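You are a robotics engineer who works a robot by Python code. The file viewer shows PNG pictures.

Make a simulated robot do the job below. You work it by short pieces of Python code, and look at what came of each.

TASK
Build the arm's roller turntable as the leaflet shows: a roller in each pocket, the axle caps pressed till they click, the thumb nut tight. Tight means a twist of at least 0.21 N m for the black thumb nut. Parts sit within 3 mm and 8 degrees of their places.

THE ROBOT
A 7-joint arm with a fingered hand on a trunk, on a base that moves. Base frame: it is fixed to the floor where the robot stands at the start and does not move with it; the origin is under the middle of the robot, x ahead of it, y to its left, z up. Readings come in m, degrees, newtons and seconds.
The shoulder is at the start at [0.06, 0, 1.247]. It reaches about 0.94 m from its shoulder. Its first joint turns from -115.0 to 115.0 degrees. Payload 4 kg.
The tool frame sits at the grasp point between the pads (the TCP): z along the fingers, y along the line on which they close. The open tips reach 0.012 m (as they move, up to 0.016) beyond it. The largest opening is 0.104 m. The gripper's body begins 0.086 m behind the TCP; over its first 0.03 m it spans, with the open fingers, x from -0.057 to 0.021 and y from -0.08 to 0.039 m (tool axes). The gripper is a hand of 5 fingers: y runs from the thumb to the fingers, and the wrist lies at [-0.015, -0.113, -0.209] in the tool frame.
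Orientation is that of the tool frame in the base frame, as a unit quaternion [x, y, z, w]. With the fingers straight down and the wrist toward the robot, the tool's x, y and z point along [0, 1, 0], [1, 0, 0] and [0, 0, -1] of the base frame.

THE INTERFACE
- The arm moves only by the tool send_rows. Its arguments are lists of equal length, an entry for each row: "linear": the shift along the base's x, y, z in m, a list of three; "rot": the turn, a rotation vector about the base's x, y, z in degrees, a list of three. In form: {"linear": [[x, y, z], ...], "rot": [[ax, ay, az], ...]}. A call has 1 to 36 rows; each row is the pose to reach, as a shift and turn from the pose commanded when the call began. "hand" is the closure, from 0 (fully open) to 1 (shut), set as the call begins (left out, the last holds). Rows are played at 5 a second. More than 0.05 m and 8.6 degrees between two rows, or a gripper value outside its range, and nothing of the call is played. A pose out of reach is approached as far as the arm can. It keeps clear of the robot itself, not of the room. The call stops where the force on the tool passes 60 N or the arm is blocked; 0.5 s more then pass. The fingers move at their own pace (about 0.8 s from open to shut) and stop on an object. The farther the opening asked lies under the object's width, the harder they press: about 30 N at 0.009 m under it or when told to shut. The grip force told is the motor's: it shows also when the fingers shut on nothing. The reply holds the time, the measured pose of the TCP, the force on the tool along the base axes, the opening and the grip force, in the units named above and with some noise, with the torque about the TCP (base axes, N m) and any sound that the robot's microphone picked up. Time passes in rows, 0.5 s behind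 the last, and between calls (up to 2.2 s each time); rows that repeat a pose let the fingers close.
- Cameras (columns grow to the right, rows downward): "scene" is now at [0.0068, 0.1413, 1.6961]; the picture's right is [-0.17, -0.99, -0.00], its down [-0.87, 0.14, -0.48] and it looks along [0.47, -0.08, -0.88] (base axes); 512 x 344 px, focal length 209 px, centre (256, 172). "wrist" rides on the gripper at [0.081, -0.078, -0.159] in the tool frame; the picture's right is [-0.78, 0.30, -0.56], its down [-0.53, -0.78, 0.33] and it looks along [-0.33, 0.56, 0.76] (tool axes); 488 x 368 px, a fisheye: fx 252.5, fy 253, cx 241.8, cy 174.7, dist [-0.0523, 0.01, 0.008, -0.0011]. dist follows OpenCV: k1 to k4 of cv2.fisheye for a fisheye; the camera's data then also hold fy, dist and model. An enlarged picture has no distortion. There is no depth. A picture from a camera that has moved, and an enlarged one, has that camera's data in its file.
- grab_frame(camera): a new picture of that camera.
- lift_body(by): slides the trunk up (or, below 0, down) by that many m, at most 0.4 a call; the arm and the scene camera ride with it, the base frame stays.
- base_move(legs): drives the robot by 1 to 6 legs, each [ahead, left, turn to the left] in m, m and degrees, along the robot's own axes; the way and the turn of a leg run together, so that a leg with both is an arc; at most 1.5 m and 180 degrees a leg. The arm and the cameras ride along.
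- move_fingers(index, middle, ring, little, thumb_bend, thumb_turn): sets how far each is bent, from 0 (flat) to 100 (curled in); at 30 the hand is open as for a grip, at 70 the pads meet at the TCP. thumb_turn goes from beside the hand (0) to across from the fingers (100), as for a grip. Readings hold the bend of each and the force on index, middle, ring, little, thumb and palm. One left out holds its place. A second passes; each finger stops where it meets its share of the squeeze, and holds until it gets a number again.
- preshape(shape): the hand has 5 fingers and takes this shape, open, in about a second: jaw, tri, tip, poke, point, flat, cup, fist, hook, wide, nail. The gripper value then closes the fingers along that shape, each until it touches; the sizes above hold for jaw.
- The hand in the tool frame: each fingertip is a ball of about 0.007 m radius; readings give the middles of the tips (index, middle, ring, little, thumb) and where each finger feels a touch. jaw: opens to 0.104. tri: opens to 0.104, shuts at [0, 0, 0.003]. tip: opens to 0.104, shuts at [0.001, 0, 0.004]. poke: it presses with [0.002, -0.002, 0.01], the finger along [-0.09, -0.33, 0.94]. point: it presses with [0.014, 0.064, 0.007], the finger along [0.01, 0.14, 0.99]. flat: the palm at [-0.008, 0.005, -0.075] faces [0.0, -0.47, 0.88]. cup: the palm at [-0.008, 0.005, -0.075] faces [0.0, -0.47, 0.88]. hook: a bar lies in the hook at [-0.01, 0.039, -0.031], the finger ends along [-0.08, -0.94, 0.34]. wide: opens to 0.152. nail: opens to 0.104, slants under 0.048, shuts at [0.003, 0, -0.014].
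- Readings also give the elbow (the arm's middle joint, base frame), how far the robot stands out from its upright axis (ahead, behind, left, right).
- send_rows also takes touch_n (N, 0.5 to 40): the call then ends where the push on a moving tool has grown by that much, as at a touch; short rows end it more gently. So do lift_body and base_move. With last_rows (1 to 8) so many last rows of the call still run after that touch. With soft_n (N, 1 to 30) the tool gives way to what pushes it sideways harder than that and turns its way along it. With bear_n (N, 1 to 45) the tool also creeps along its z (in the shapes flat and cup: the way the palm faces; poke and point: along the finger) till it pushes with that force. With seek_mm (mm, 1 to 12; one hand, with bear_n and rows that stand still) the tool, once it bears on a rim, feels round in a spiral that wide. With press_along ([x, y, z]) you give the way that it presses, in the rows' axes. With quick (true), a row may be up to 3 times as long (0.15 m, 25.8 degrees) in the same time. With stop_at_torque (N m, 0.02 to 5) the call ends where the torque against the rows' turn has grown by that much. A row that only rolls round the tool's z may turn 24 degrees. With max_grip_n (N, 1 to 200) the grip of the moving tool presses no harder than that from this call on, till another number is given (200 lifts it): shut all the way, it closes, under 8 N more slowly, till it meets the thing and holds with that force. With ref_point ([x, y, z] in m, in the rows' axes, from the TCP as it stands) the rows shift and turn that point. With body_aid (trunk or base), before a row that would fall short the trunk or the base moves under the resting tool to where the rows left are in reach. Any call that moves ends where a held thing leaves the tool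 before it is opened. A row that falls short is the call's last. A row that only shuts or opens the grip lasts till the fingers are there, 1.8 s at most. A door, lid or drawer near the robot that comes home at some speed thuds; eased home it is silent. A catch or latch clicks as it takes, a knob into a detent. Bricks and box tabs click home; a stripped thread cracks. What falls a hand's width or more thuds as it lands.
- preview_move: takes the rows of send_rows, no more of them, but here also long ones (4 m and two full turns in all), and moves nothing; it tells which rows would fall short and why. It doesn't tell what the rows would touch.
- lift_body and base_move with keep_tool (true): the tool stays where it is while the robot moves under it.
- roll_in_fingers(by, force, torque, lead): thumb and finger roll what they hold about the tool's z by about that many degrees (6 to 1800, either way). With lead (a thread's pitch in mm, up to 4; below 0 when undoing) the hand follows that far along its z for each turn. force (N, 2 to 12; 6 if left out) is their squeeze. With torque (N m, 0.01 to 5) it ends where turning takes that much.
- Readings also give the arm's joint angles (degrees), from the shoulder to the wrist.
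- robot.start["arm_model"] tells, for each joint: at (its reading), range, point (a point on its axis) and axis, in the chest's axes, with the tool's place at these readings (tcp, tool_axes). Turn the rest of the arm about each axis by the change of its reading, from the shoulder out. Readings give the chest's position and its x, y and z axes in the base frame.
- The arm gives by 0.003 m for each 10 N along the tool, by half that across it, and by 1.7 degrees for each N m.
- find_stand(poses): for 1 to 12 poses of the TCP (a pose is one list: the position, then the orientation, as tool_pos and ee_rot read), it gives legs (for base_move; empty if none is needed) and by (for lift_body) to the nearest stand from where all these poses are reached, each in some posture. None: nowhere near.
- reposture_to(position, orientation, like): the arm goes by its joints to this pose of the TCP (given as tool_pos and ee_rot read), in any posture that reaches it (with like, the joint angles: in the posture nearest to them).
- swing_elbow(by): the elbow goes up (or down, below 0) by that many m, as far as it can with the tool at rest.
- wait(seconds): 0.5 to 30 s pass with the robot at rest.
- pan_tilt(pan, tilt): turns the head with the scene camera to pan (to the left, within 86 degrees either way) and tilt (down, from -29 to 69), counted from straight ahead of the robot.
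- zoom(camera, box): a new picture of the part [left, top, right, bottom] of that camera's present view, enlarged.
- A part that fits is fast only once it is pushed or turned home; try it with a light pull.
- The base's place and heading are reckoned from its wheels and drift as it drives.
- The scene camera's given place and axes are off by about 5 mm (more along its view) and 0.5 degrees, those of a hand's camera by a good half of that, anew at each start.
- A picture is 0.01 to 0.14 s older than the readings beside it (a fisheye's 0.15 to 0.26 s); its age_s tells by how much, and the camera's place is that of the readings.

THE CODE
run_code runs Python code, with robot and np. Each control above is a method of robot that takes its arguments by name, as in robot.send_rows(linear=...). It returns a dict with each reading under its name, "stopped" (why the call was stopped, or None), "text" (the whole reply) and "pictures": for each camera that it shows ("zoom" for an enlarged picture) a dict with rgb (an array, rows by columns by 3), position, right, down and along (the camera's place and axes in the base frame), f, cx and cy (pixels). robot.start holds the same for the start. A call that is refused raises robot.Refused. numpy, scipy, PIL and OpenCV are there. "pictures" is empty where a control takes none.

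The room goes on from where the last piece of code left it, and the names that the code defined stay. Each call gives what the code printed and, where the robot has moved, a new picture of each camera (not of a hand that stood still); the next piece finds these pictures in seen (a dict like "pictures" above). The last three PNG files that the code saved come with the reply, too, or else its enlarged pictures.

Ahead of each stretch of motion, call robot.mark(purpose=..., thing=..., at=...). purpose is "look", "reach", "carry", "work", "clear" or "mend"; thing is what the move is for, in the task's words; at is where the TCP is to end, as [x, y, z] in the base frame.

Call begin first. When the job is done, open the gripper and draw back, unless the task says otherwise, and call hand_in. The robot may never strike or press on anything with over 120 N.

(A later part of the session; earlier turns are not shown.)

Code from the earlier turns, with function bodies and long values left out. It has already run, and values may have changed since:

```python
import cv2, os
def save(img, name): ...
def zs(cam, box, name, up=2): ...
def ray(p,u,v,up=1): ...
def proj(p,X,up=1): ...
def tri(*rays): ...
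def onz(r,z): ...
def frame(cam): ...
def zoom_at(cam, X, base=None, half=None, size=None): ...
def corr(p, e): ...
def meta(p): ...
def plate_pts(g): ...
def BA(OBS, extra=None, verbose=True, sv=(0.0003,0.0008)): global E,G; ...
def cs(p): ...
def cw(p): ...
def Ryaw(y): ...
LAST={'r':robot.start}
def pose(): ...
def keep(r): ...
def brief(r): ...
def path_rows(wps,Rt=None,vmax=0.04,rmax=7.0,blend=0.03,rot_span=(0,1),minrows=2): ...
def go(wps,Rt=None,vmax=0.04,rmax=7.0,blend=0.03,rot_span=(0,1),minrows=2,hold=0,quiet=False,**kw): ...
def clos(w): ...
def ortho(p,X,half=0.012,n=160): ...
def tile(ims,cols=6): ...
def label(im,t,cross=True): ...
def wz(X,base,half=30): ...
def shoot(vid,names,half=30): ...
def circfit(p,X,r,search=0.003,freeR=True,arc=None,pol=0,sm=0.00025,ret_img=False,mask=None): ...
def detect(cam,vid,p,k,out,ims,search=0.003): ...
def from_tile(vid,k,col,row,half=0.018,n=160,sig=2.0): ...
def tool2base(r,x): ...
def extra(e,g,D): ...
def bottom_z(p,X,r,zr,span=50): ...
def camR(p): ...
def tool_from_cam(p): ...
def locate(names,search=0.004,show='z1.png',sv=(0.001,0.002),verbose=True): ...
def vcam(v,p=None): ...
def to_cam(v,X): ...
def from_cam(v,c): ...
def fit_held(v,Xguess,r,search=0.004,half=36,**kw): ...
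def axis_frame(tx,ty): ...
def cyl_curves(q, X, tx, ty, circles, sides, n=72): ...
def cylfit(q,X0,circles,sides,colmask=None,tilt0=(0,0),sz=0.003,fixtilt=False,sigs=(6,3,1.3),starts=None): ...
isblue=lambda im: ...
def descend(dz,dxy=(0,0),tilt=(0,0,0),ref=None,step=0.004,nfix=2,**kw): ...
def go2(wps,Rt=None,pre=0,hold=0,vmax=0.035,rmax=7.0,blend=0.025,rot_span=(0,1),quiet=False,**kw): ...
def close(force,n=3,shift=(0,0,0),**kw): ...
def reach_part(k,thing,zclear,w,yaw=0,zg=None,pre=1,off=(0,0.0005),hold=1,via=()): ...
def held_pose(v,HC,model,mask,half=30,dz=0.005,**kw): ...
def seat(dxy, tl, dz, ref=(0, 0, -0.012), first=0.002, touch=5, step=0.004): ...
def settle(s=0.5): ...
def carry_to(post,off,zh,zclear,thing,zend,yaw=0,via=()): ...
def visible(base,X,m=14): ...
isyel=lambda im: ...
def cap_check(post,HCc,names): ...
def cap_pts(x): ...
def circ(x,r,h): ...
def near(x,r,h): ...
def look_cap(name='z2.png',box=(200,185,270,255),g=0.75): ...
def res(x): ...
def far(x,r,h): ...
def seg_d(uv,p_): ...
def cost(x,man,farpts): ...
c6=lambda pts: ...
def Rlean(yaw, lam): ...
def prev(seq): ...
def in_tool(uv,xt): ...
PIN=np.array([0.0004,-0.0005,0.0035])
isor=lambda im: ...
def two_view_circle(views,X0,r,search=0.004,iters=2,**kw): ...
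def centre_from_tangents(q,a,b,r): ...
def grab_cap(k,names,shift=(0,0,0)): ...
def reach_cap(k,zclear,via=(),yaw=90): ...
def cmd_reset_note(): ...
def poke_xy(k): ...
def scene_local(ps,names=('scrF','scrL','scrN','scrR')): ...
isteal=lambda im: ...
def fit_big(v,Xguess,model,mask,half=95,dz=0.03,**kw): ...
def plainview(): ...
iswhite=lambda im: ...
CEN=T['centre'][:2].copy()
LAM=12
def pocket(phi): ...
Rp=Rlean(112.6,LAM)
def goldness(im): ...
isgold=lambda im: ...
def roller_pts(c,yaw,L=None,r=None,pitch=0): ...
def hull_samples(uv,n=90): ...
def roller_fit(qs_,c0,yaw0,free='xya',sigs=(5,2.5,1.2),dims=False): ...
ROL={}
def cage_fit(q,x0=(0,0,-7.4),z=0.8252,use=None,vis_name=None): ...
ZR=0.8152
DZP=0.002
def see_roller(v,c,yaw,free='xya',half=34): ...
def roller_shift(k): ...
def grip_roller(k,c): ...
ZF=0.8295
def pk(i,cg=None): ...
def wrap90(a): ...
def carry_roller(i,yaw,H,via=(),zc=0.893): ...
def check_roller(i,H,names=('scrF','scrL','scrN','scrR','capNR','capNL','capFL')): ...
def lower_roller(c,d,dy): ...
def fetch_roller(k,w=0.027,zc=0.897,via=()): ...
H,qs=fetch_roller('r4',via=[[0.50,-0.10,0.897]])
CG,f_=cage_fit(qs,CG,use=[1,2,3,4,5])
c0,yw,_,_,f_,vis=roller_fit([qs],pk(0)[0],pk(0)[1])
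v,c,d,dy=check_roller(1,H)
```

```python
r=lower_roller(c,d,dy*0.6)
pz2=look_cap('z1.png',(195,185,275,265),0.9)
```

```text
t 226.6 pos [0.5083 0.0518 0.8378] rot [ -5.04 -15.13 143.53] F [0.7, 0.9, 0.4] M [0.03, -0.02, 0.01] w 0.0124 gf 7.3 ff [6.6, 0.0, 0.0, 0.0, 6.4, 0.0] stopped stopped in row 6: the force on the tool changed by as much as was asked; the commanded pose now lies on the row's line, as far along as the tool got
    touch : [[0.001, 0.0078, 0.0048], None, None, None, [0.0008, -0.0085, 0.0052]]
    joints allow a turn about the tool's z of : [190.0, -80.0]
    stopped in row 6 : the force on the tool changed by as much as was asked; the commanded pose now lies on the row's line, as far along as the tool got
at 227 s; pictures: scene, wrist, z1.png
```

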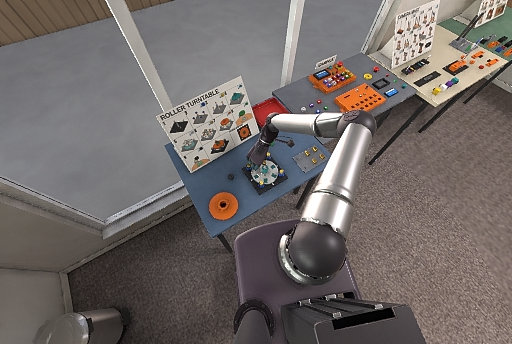

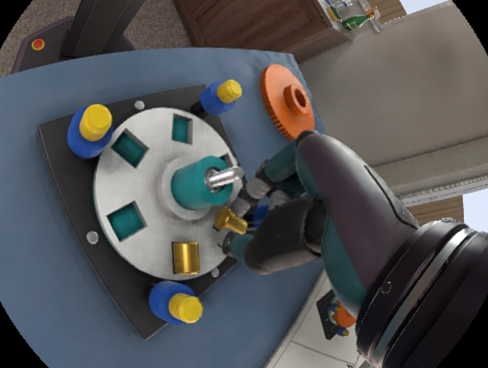

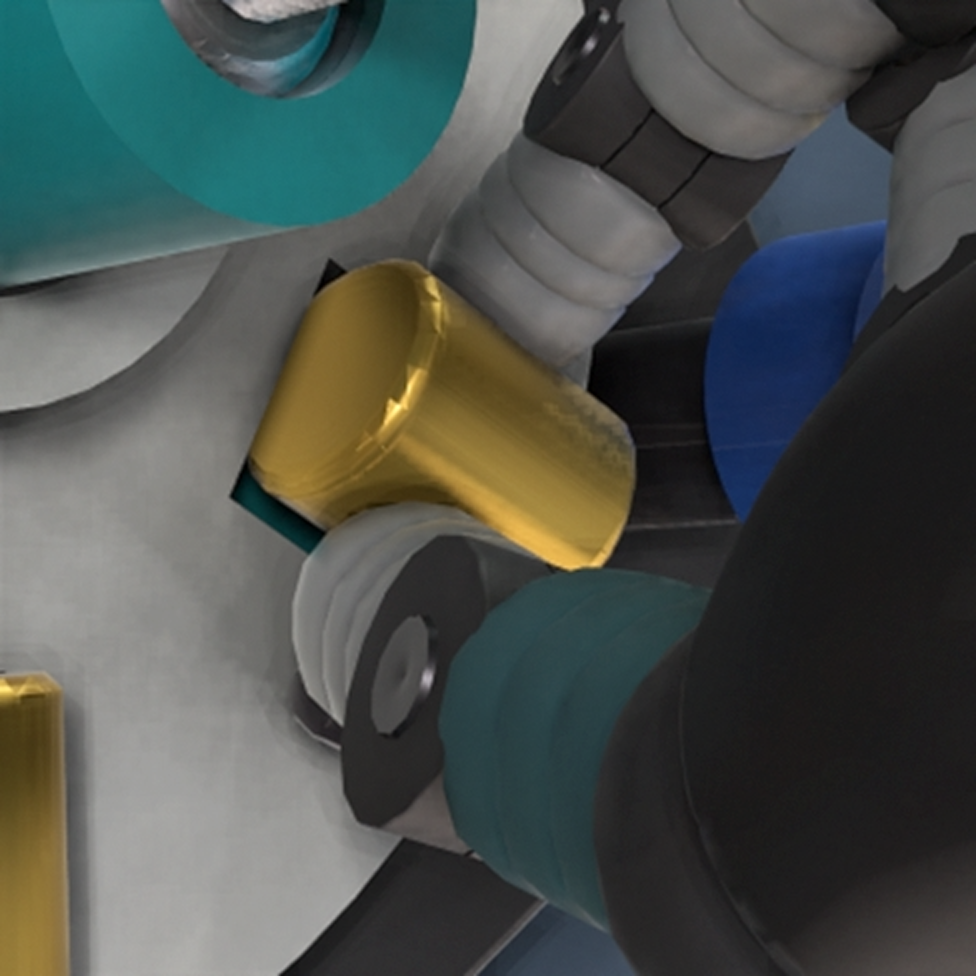

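```python
import inspect
print(ROL, CG)
print(pose())
```

```text
{'r1': array([ 0.5314, -0.1738,  0.8155]), 'r2': array([ 0.5505, -0.2199,  0.8154]), 'r4': array([ 0.4821, -0.1952,  0.8151]), 'r5': array([ 0.5012, -0.2413,  0.8151]), 'r6': array([ 0.5206, -0.2874,  0.8146]), 'r3': array([ 0.5699, -0.266 ,  0.8149])} [ 0.5974 -1.0401 -6.421 ]
(array([0.5083, 0.0518, 0.8378]), Rotation.from_matrix(array([[-0.5717, -0.8111,  0.1239],
                            [-0.7934,  0.5849,  0.1684],
                            [-0.2091, -0.002 , -0.9779]])))
at 227 s; pictures: none, as the robot has not moved
```

```python
H,qs=fetch_roller('r2',w=0.027,zc=0.905)
CG,f_=cage_fit(qs,CG,use=[2,3,4,5]); print(CG,f_)
for i in (0,1):
    c,yw,L,r_,f_,vis=roller_fit([qs],pk(i)[0],pk(i)[1]); print(i,(c-pk(i)[0])*1000,np.degrees(wrap90(yw-pk(i)[1])),f_)
print(H)
```

```text
t 231.3 pos [ 0.5492 -0.221   0.8216] rot [ -7.86 -11.7  112.38] F [0.4, -0.5, -0.2] M [-0.03, -0.01, 0.0] w 0.0274 gf 0.1 ff [0.1, 0.1, 0.0, 0.1, 0.0, 0.1] stopped None
    mean force : [0.13, -0.15, -0.5]
    joints allow a turn about the tool's z of : [260.0, -50.0]
scene offset [-0.1285  0.0536  0.    ] [0.1286 0.0806 0.    ]
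r2 [ 0.5515 -0.2213  0.8146] 21.9 -0.236 shift [ 2.2196  1.7999 -1.1047]
t 233.2 pos [ 0.552  -0.2207  0.8198] rot [ -7.86 -11.7  112.38] F [0.4, 0.3, 0.6] M [-0.01, -0.04, -0.01] w 0.0137 gf 7.0 ff [6.3, 0.0, 0.0, 0.0, 6.5, 0.0] stopped None
    mean force : [-0.06, 0.15, 0.2]
    touch : [[0.0006, 0.0082, 0.0045], None, None, None, [0.001, -0.0106, 0.0041]]
    joints allow a turn about the tool's z of : [260.0, -50.0]
held [ 0.8906 -1.8384  5.4609] [-0.9778  0.0128  0.2093] 23.5 -0.194
[ 0.3794 -0.7242 -6.1999] -0.894532155638474
0 [0.3218 0.234  0.    ] 0.6921173420509031 -0.24442191128064403
1 [-1.0764  0.1064  0.    ] 0.6424070039639375 -0.27835908343516336
{'c': array([ 0.0009, -0.0018,  0.0055]), 'a': array([-0.9778,  0.0128,  0.2093])}
at 233 s; pictures: scene, wrist, z3.png, z1.png
```

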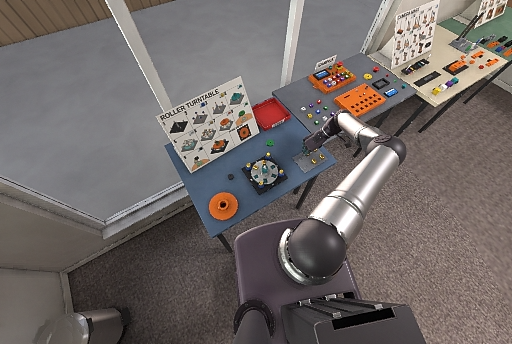

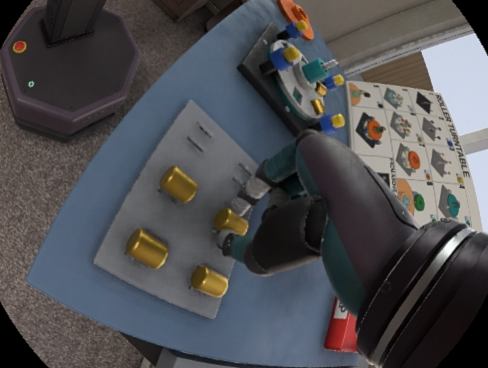

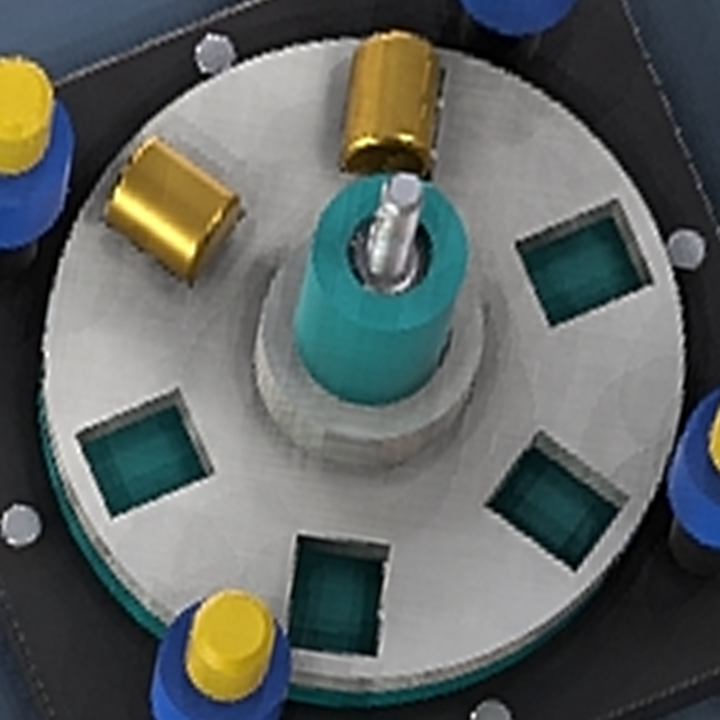

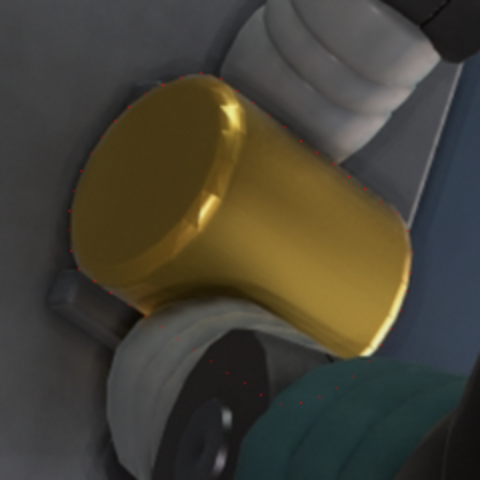

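```python
print([k for k in LAST.keys()] if isinstance(LAST,dict) else type(LAST))
r=LAST if 'text' in LAST else list(LAST.values())[0]
print(r['text'])
print(LAM, Rlean(83.6,LAM).as_matrix())
```

```text
['r']
time_s: 233.2
tool_pos: [0.552, -0.2207, 0.8198]
ee_rot: [-0.197, 0.975, 0.02, 0.102]
ft_force: [0.4, 0.3, 0.6]
mean force: [-0.06, 0.15, 0.2]
moment: [-0.01, -0.04, -0.01]
gripper_width: 0.0137
gripper_force: 7.0
shape: tip
bend: [66.0, 99.0, 100.0, 100.0, 65.0, 100.0]
finger forces: [6.3, 0.0, 0.0, 0.0, 6.5, 0.0]
fingertips: [[0.0018, 0.0116, 0.0043], [-0.0086, -0.0036, -0.0562], [-0.0246, -0.0057, -0.0629], [-0.0352, -0.0062, -0.0688], [-0.0001, -0.015, 0.0024]]
touch: [[0.0006, 0.0082, 0.0045], -, -, -, [0.001, -0.0106, 0.0041]]
joint angles: [52.3, 94.6, 50.4, 46.7, -26.5, 76.4, -143.0]
elbow: [0.2722, -0.2771, 1.2093]
joints allow a turn about the tool's z of: [260.0, -50.0]
trunk travel left (down, up): [-0.818, 0.172]
robot x, y, heading: [0.0024, 0.0007, 0.1]
stands out: [0.624, 0.276, 0.276, 0.399]
chest position: [0.0025, -0.0007, 1.2386]
chest axes: [[1.0, 0.0, -0.0017], [0.0, 1.0, 0.0008], [0.0017, -0.0008, 1.0]]
head pan, tilt: [-9.5, 61.3]
12 [[-0.9721  0.1115  0.2066]
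 [ 0.109   0.9938 -0.0232]
 [-0.2079  0.     -0.9781]]
at 233 s; pictures: none, as the robot has not moved
```

```python
r=carry_roller(3,83.6,H,zc=0.897); v,c,d,dy=check_roller(3,H)
```

```text
t 237.5 pos [0.4301 0.0221 0.8443] rot [-9.67 -8.61 82.88] F [-0.3, -0.3, -0.5] M [0.02, 0.02, 0.01] w 0.0138 gf 8.0 ff [6.4, 0.0, 0.0, 0.0, 6.5, 0.1] stopped None
    mean force : [0.5, -0.01, -0.73]
    touch : [[0.0017, 0.0089, 0.0045], None, None, None, [-0.0008, -0.0092, 0.0045]]
    joints allow a turn about the tool's z of : [100.0, -260.0]
view 55 {'scrN': 0.2, 'scrR': 0.5, 'capNR': 1.2}
  reply [0.4301, 0.0221, 0.8443] cam-given [0.4312 0.0234 0.8457] [-9.75 -8.62 82.94] pnp [0.4302 0.0219 0.8461] [-9.55 -8.59 82.81]
pred [0.4302 0.0201 0.8406] seen [0.4299 0.0202 0.8406] -0.162 dyaw 2.2 cage [ 0.6667 -0.8371 -6.6041] -0.506
offset radial/tangential: map -0.81 1.59  this view -1.11 1.33
at 238 s; pictures: scene, wrist, z2.png, z1.png
```

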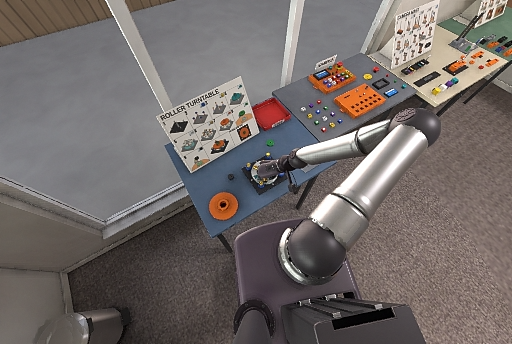

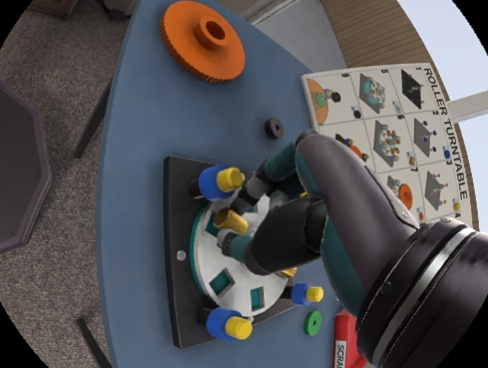

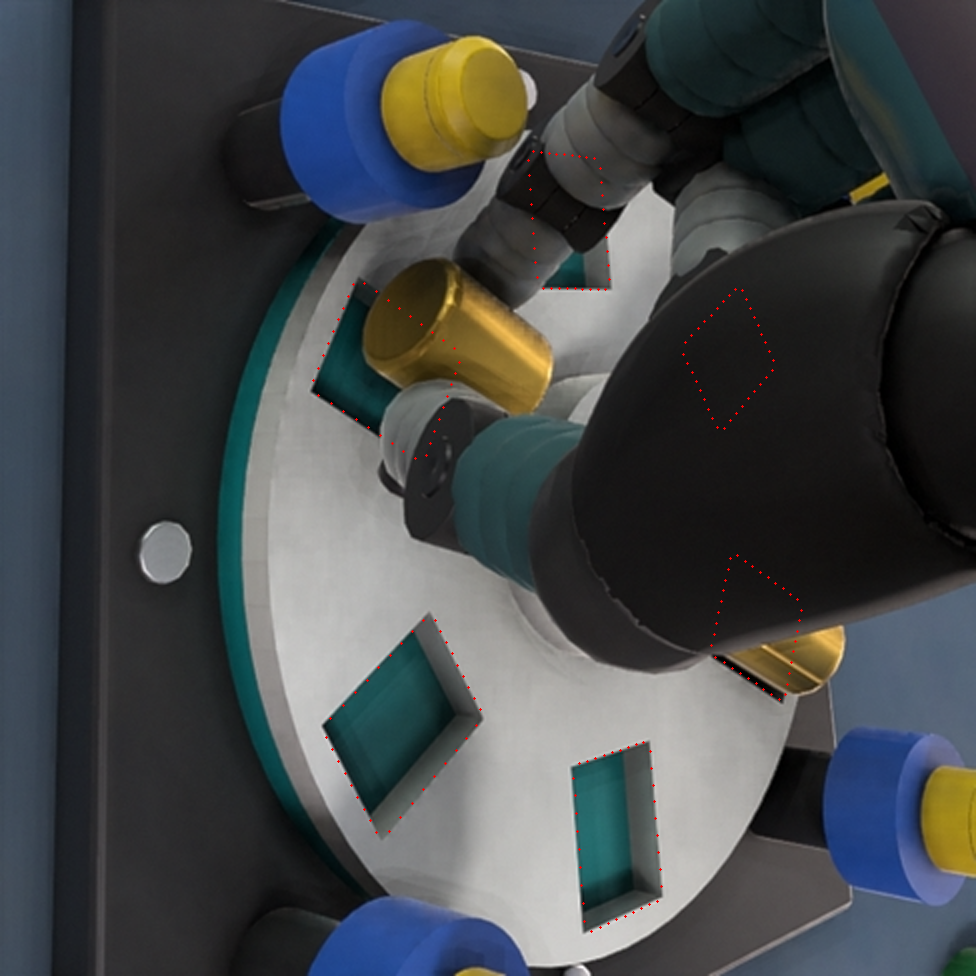

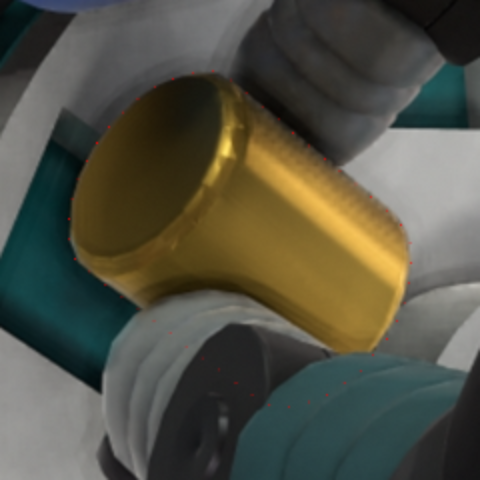

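```python
r=lower_roller(c,d,dy*0.6); look_cap('z1.png',(195,185,275,265),0.9)
```

```text
t 239.5 pos [0.4337 0.0204 0.8368] rot [-9.68 -8.62 83.34] F [0.4, 0.3, -1.0] M [0.01, -0.02, -0.01] w 0.0138 gf 7.4 ff [6.4, 0.0, 0.0, 0.0, 6.4, 0.1] stopped stopped in row 6: the force on the tool changed by as much as was asked; the commanded pose now lies on the row's line, as far along as the tool got
    touch : [[0.001, 0.0081, 0.0044], None, None, None, [0.0011, -0.0096, 0.0044]]
    joints allow a turn about the tool's z of : [100.0, -260.0]
    stopped in row 6 : the force on the tool changed by as much as was asked; the commanded pose now lies on the row's line, as far along as the tool got
at 239 s; pictures: scene, wrist, z1.png
```

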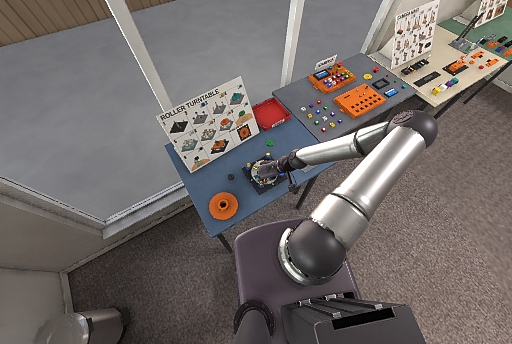

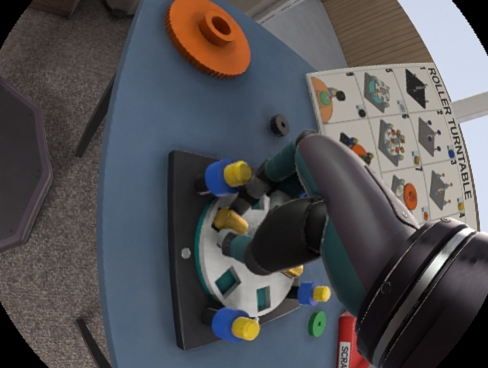

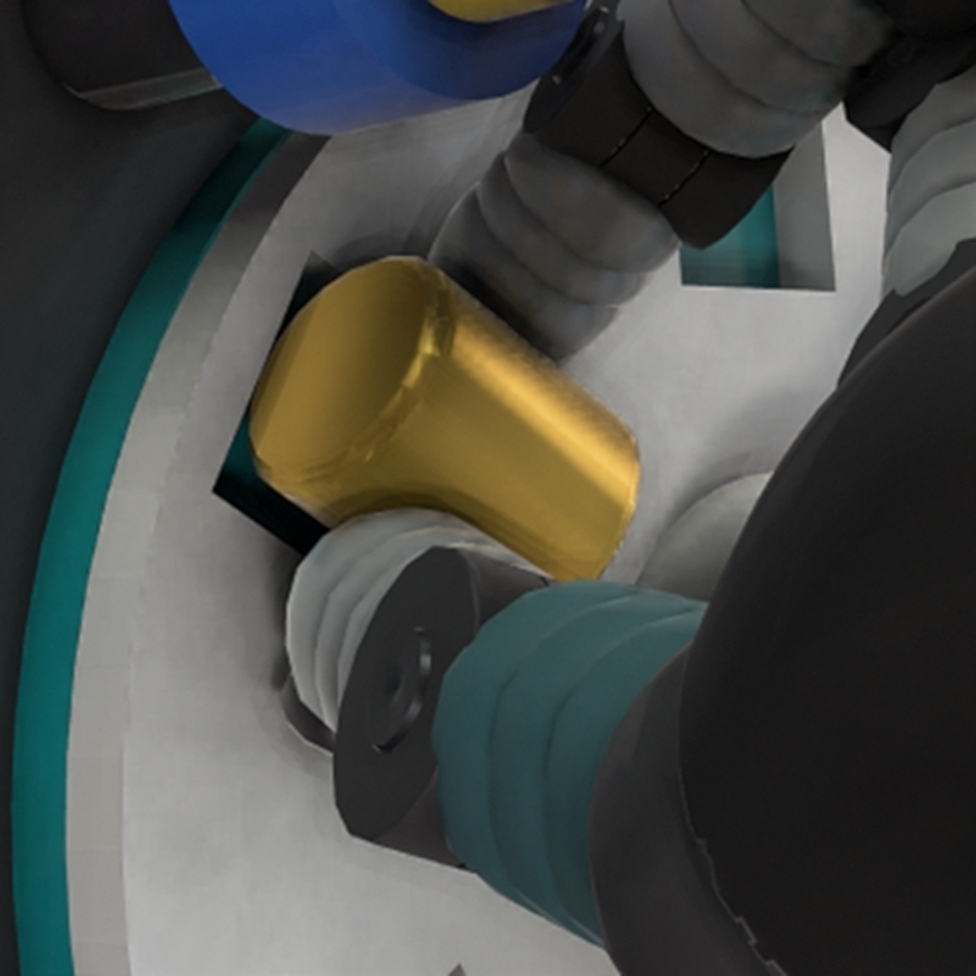

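```python
v,c,d,dy=check_roller(3,H); print(pose()[0], c, d*1000)
```

```text
view 56 {'scrN': 0.1, 'scrR': 0.5, 'capNR': 0.5}
  reply [0.4337, 0.0204, 0.8368] cam-given [0.4333 0.0209 0.8375] [-9.68 -8.72 83.44] pnp [0.4319 0.0204 0.8371] [-9.4  -8.59 83.29]
pred [0.4319 0.0186 0.8315] seen [0.4316 0.0188 0.8315] -0.177 dyaw 1.2 cage [ 0.7452 -0.9125 -6.675 ] -0.52
offset radial/tangential: map 0.94 0.32  this view 0.56 0.07
[0.4337 0.0204 0.8368] [0.4316 0.0188 0.8315] [-0.5631 -0.0046 -2.0239]
at 239 s; pictures: z2.png, z1.png
```

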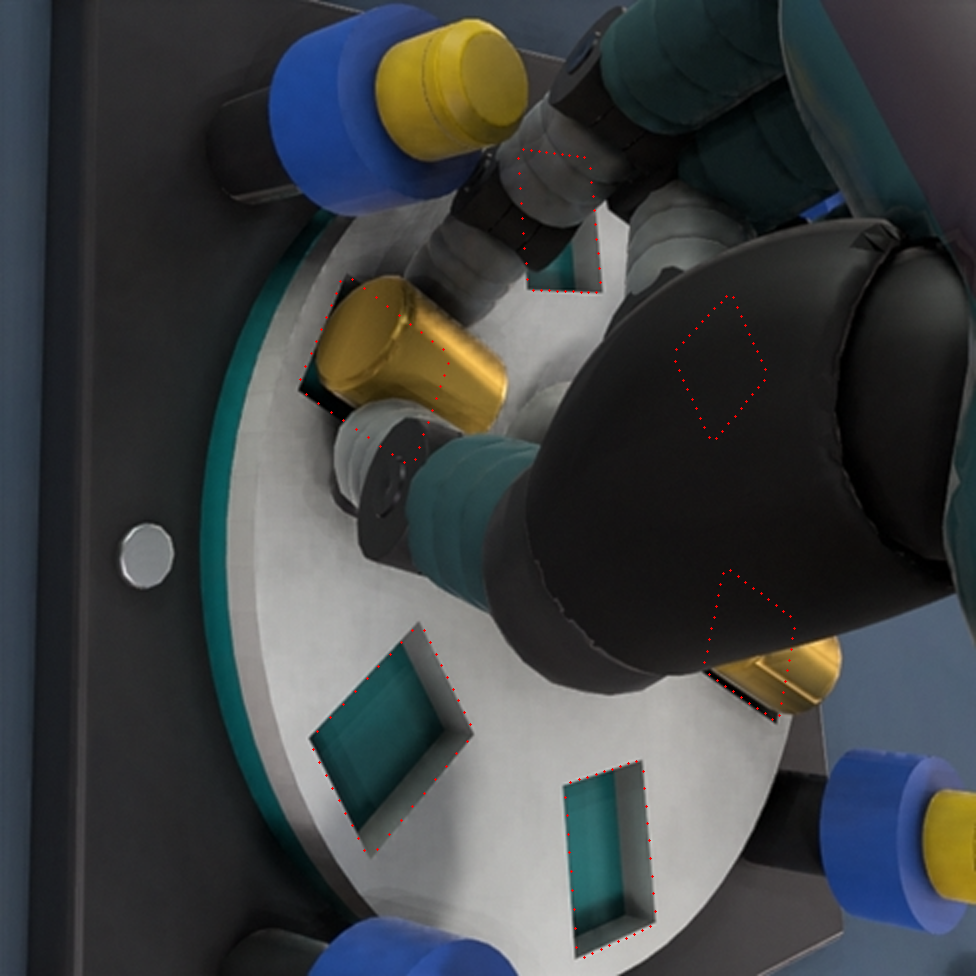

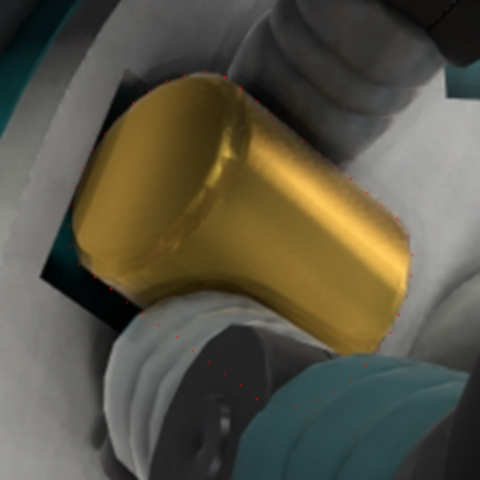

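```python
H,qs=fetch_roller('r5',w=0.025,zc=0.903)
CG,f_=cage_fit(qs,CG,use=[2,4,5]); print(CG,f_)
for i in (0,1,3):
    c,yw,L,r_,f_,vis=roller_fit([qs],pk(i)[0],pk(i)[1]); print(i,(c-pk(i)[0])*1000,np.degrees(wrap90(yw-pk(i)[1])),f_)
print(H)
```

```text
t 244.2 pos [ 0.4985 -0.2428  0.822 ] rot [ -7.86 -12.27 112.23] F [0.3, -0.9, 0.2] M [-0.07, 0.05, 0.01] w 0.0267 gf 0.1 ff [0.0, 0.0, 0.0, 0.0, 0.1, 0.1] stopped None
    mean force : [0.05, -0.05, -0.39]
    joints allow a turn about the tool's z of : [230.0, -60.0]
scene offset [-0.1863  0.0628  0.    ] [0.1373 0.052  0.    ]
r5 [ 0.5021 -0.2408  0.8146] 21.7 -0.229 shift [ 2.8556  0.7137 -1.7378]
t 246.1 pos [ 0.5021 -0.243   0.8192] rot [ -7.86 -12.27 112.23] F [0.1, 0.5, 0.5] M [0.01, 0.0, -0.01] w 0.0139 gf 7.4 ff [6.7, 0.0, 0.0, 0.0, 6.2, 0.0] stopped None
    mean force : [-0.22, 0.36, 0.33]
    touch : [[0.0007, 0.0095, 0.0054], None, None, None, [-0.0001, -0.0094, 0.0035]]
    joints allow a turn about the tool's z of : [230.0, -60.0]
held [ 1.161  -0.977   5.5932] [-0.9765 -0.025   0.2142] 21.2 -0.197
[ 0.7497 -0.864  -6.4512] -0.8949860334105779
0 [0.1182 0.59   0.    ] 0.17205002966414676 -0.24463605861021587
1 [-1.5695  0.4045  0.    ] -0.4478067619747457 -0.2806891589269193
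3 [0.0083 0.756  0.    ] 2.957250043420867 -0.26615999757151604
{'c': array([ 0.0012, -0.001 ,  0.0056]), 'a': array([-0.9765, -0.025 ,  0.2142])}
at 246 s; pictures: scene, wrist, z3.png, z1.png
```

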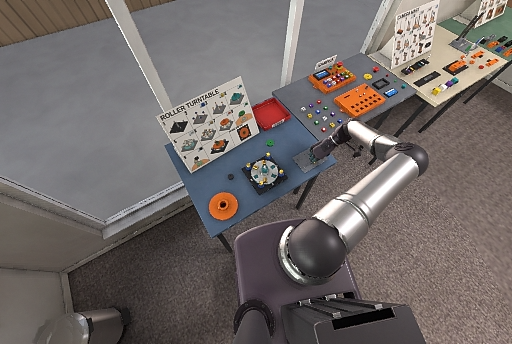

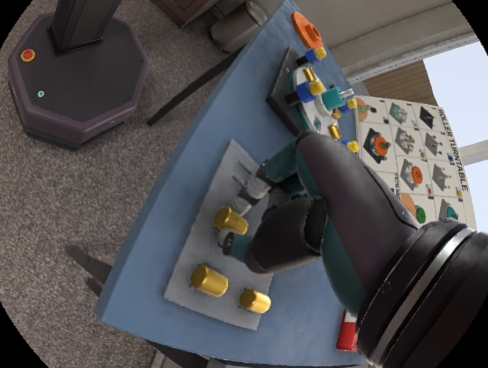

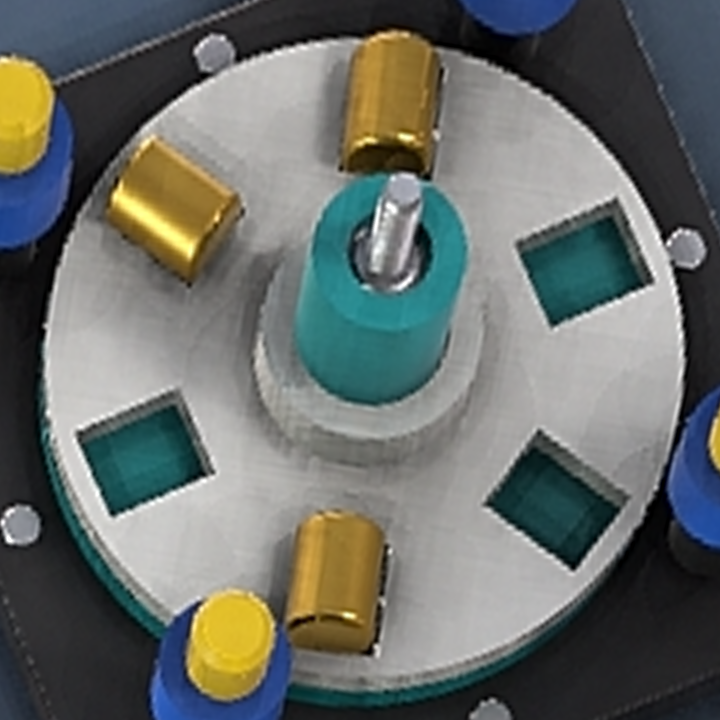

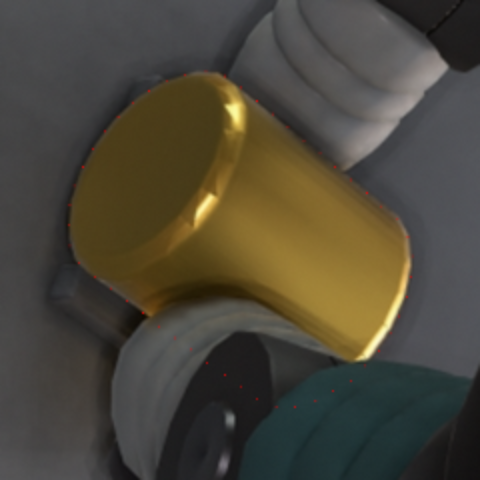

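```python
r=carry_roller(4,143.6,H,zc=0.897); v,c,d,dy=check_roller(4,H)
```

```text
t 250.0 pos [ 0.4511 -0.0241  0.8458] rot [ -4.84 -14.94 144.27] F [0.1, 0.4, -0.6] M [0.0, -0.01, -0.01] w 0.0138 gf 8.2 ff [6.1, 0.1, 0.0, 0.1, 6.0, 0.1] stopped None
    mean force : [-0.02, -0.31, -0.84]
    touch : [[0.0006, 0.0095, 0.0056], None, None, None, [0.0006, -0.0089, 0.0036]]
    joints allow a turn about the tool's z of : [190.0, -80.0]
view 57 {'scrF': 0.3, 'scrN': 0.5, 'scrR': 0.2}
  reply [0.4511, -0.0241, 0.8458] cam-given [ 0.4501 -0.0232  0.846 ] [ -4.97 -15.19 144.26] pnp [ 0.4486 -0.0226  0.8465] [ -4.79 -15.14 144.3 ]
pred [ 0.4494 -0.0231  0.8408] seen [ 0.4495 -0.0236  0.8408] -0.145 dyaw -4.2 cage [ 2.5454  0.6801 -9.1916] -0.295
offset radial/tangential: map 1.05 1.53  this view -1.32 -0.23
at 250 s; pictures: scene, wrist, z2.png, z1.png
```

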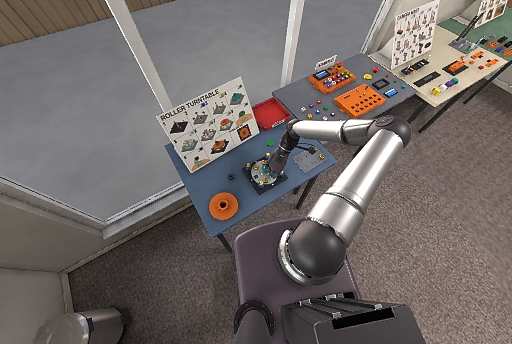

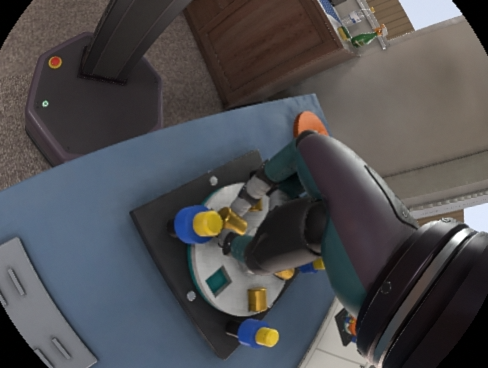

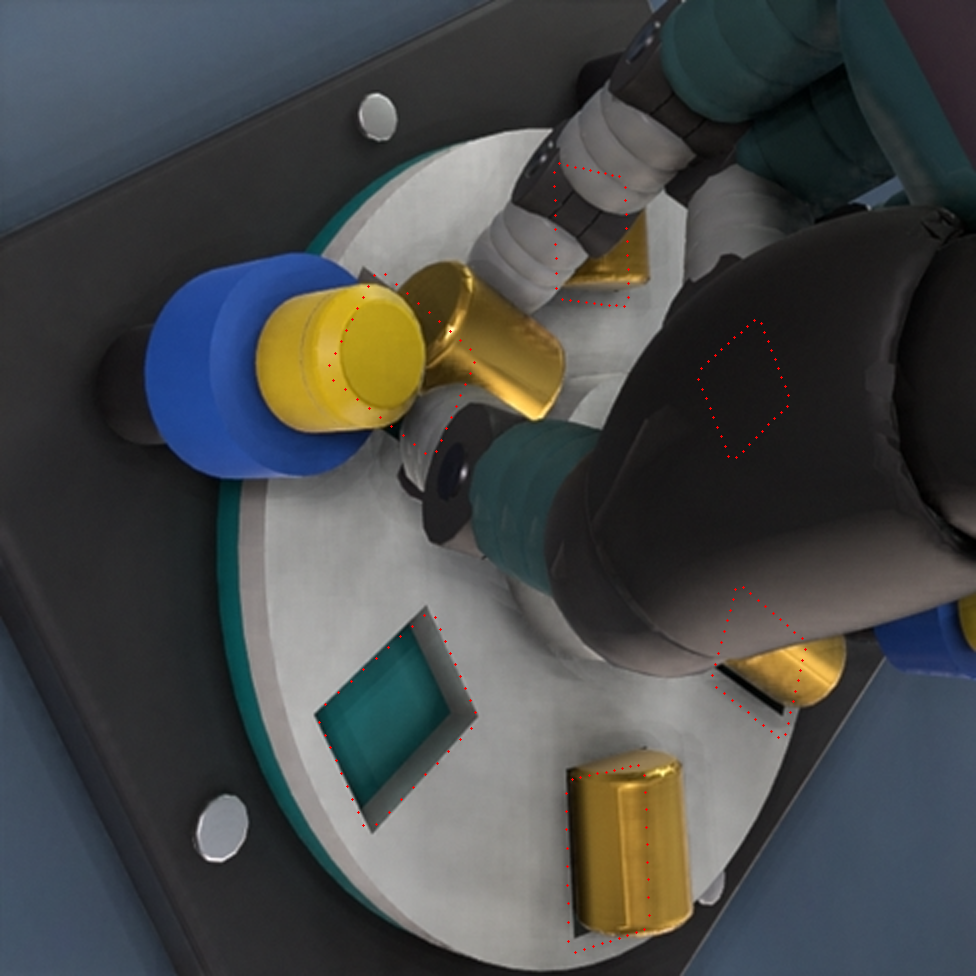

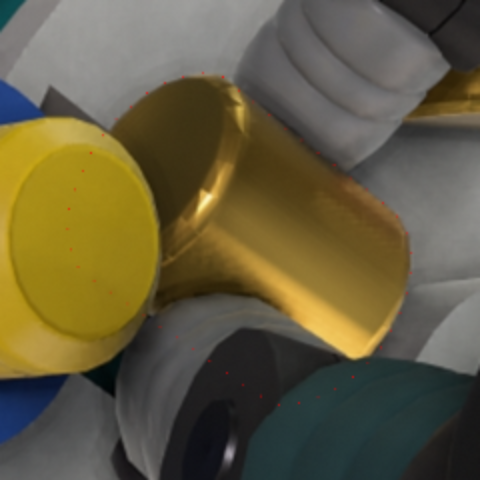

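```python
def pocket_vis(q,cg,name,z=0.8252):
    vis=cv2.resize(q['rgb'],None,fx=2,fy=2,interpolation=cv2.INTER_CUBIC); c=CEN+cg[:2]/1000
    for i in range(6):
        a=np.radians(cg[2]+60*i); er=np.array([np.cos(a),np.sin(a)]); et=np.array([-er[1],er[0]])
        P_=np.array([np.r_[c+er*(0.048+s*0.0116)+et*t*0.0091,z] for s,t in ((-1,-1),(-1,1),(1,1),(1,-1))])
        cv2.polylines(vis,[np.round(proj(q,P_)*2).astype(np.int32)],True,(255,0,0),1)
    save(vis,name)
tgt,a=pk(4); p=zoom_at('wrist',tgt*0.6+np.r_[CEN,ZF]*0.4,vcam(v),half=75); q=vcam(v,p)
pocket_vis(q,CG,'z2.png')
cg5,f5=cage_fit(q,CG,use=[5]); print(cg5,f5,(pk(5,cg5)[0]-pk(5)[0])*1000)
print(c,tgt)
```

```text
[ 0.0652 -0.572  -6.1199] -0.8919177147261258 [-0.4303  0.4037  0.    ]
[ 0.4495 -0.0236  0.8408] [ 0.4502 -0.0254  0.8295]
at 250 s; pictures: z2.png
```

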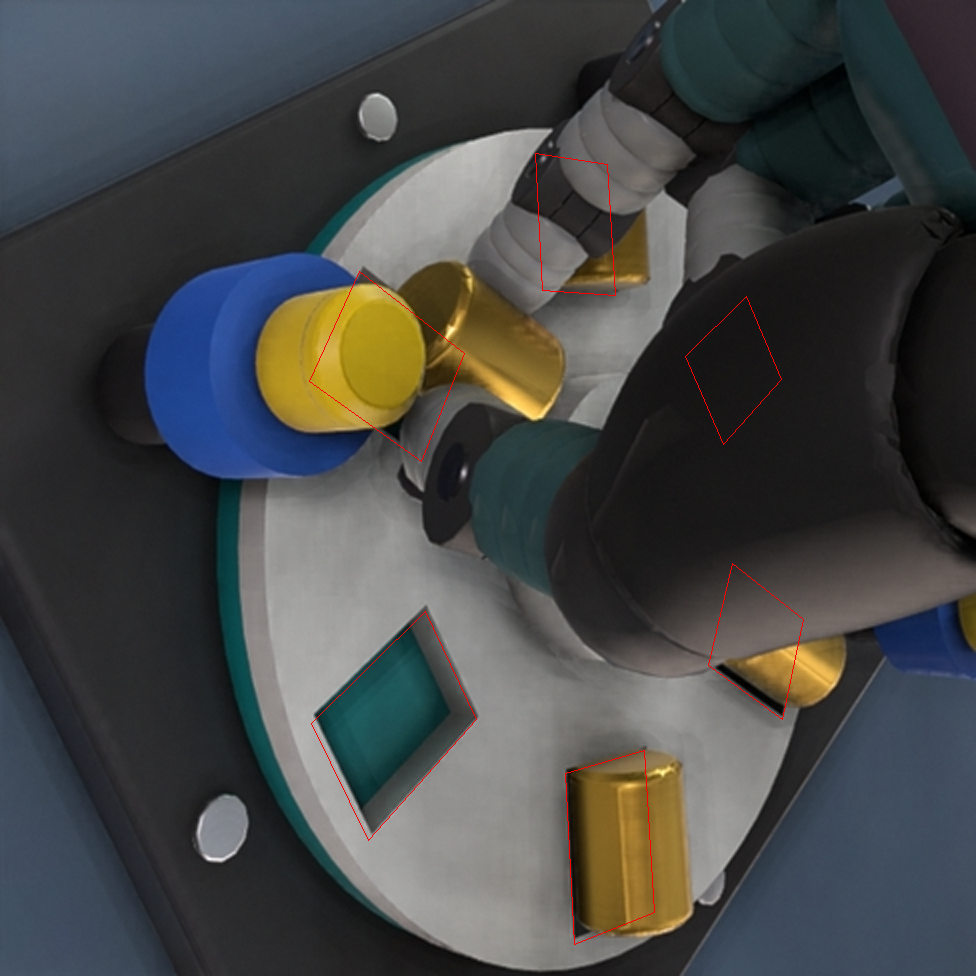

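```python
t2,a2=pk(4,cg5); d=t2-c; print(d*1000)
a0=v['R'].apply(H['a']); dy=wrap90(a2-np.arctan2(a0[1],a0[0])); print(np.degrees(dy))
r=lower_roller(c,d,dy); look_cap('z1.png',(185,175,285,275),0.9)
```

```text
[  0.1518  -1.6264 -11.2557]
0.3375316073629074
t 252.0 pos [ 0.4507 -0.0245  0.8377] rot [ -4.84 -14.94 144.27] F [0.6, -0.3, 0.0] M [0.01, -0.03, 0.03] w 0.0138 gf 7.3 ff [6.7, 0.0, 0.0, 0.0, 6.2, 0.0] stopped stopped in row 6: the force on the tool changed by as much as was asked; the commanded pose now lies on the row's line, as far along as the tool got
    touch : [[0.0012, 0.0089, 0.005], None, None, None, [0.0003, -0.0086, 0.0042]]
    joints allow a turn about the tool's z of : [190.0, -80.0]
    stopped in row 6 : the force on the tool changed by as much as was asked; the commanded pose now lies on the row's line, as far along as the tool got
at 252 s; pictures: scene, wrist, z1.png
```

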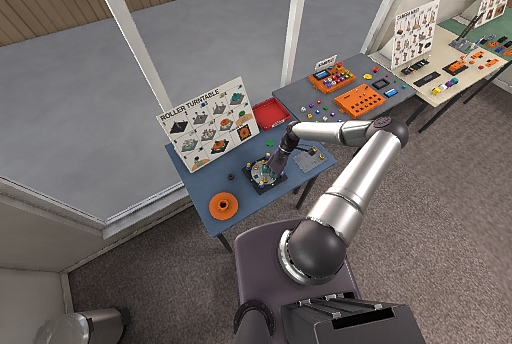

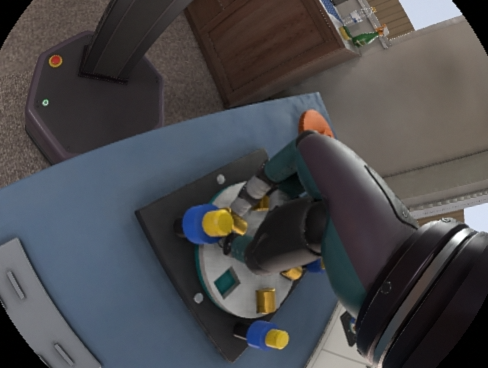

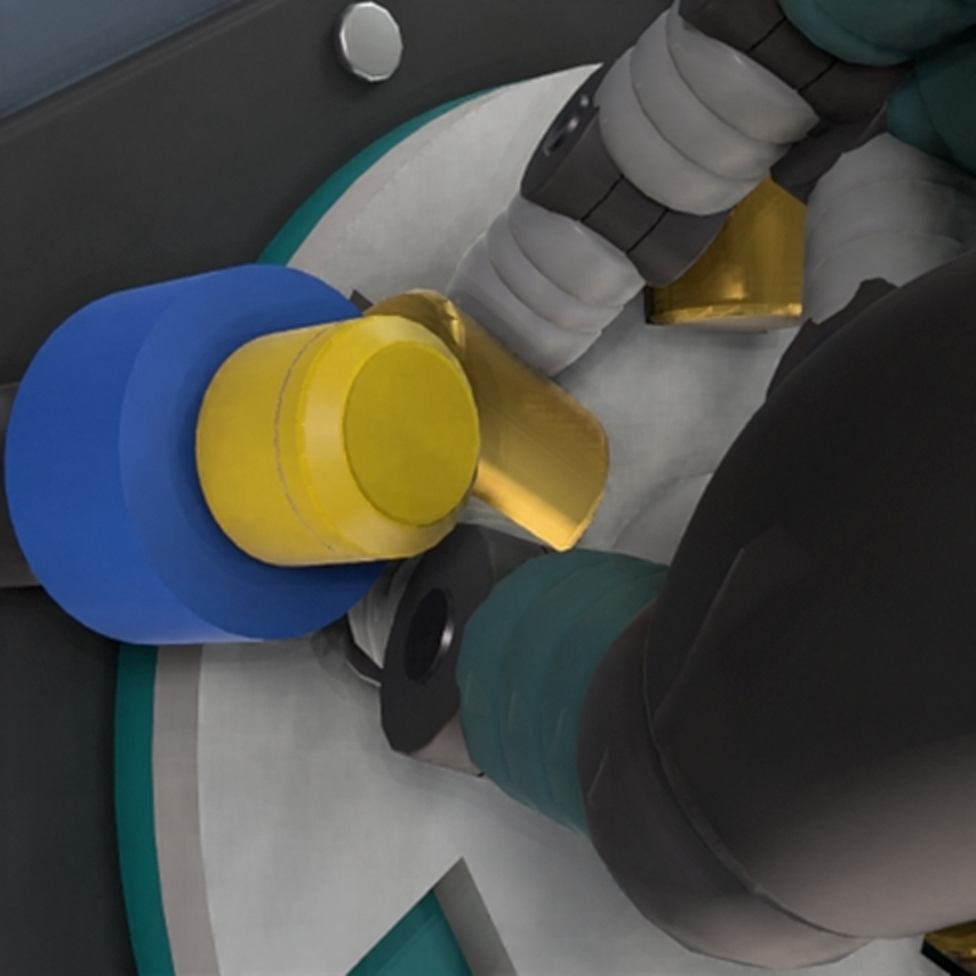

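```python
v,c,d,dy=check_roller(4,H); print(c,(pk(4,cg5)[0]-c)*1000)
```

```text
view 58 {'scrF': 0.2, 'scrR': 0.1}
  reply [0.4507, -0.0245, 0.8377] cam-given [ 0.4499 -0.024   0.8376] [ -4.89 -15.21 144.22] pnp [ 0.4484 -0.0232  0.8366] [ -4.81 -15.18 144.3 ]
pred [ 0.4492 -0.0238  0.8309] seen [ 0.4493 -0.0242  0.8309] -0.139 dyaw -1.5 cage [ 0.2095 -0.5712 -6.2699] -0.333
offset radial/tangential: map 0.43 1.33  this view 0.52 0.88
[ 0.4493 -0.0242  0.8309] [ 0.3552 -1.0093 -1.4337]
at 252 s; pictures: z2.png, z1.png
```

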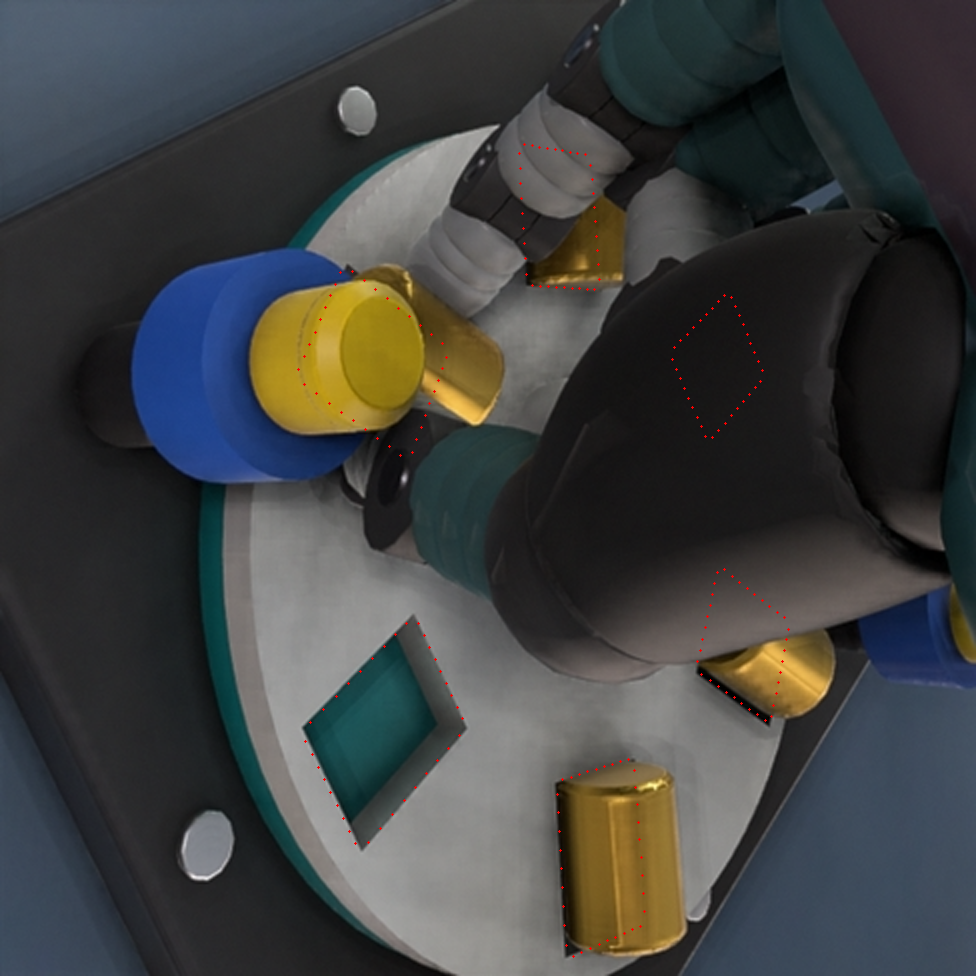

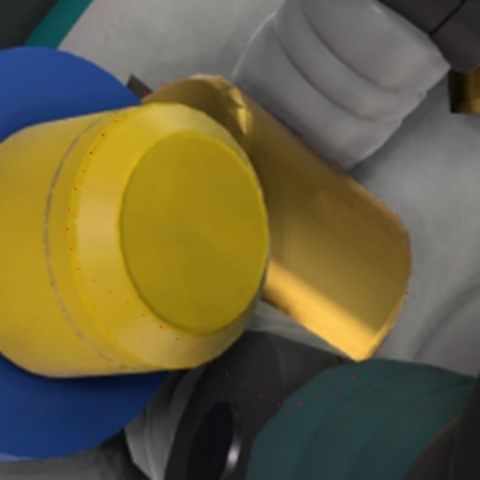

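```python
H,qs=fetch_roller('r6',w=0.026,zc=0.903)
CG,f_=cage_fit(qs,CG,use=[2,5]); print(CG,f_)
for i in (0,1,3,4):
    c,yw,L,r_,f_,vis=roller_fit([qs],pk(i)[0],pk(i)[1]); print(i,(c-pk(i)[0])*1000,np.degrees(wrap90(yw-pk(i)[1])),f_)
print(H)
```

```text
t 256.7 pos [ 0.52   -0.2889  0.8219] rot [ -7.78 -11.62 112.74] F [0.1, -0.3, -0.3] M [-0.02, -0.01, 0.06] w 0.026 gf 0.1 ff [0.0, 0.0, 0.1, 0.0, 0.0, 0.0] stopped None
    mean force : [-0.01, -0.22, -0.04]
    joints allow a turn about the tool's z of : [320.0, -40.0]
scene offset [0.0046 0.0512 0.    ] [0.0581 0.0587 0.    ]
r6 [ 0.5217 -0.2886  0.8146] 22.3 -0.275 shift [ 0.8487  1.9713 -1.0193]
t 258.6 pos [ 0.522  -0.2867  0.8199] rot [ -7.78 -11.62 112.74] F [-0.9, 0.7, -0.1] M [0.0, -0.01, 0.04] w 0.012 gf 7.3 ff [8.2, 0.0, 0.1, 0.1, 6.8, 0.0] stopped None
    mean force : [-0.51, 0.75, 0.62]
    touch : [[0.0008, 0.0079, 0.0048], None, None, None, [0.0001, -0.0102, 0.004]]
    joints allow a turn about the tool's z of : [320.0, -40.0]
held [ 1.07   -1.9377  5.7513] [-0.9779 -0.0203  0.208 ] 22.0 -0.207
[ 0.1941 -0.464  -6.1401] -0.8949860334105778
0 [ 0.4375 -0.0771  0.    ] -0.390082469397272 -0.24387082287122724
1 [-0.7363 -0.0846  0.    ] -0.31148589352454964 -0.2851803851290151
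3 [0.5165 0.6627 0.    ] 1.5469468849668377 -0.26411088849783076
4 [-0.6311  0.7262  0.    ] 1.1928519572038883 -0.2792943717357548
{'c': array([ 0.0011, -0.0019,  0.0058]), 'a': array([-0.9779, -0.0203,  0.208 ])}
at 259 s; pictures: scene, wrist, z3.png, z1.png
```

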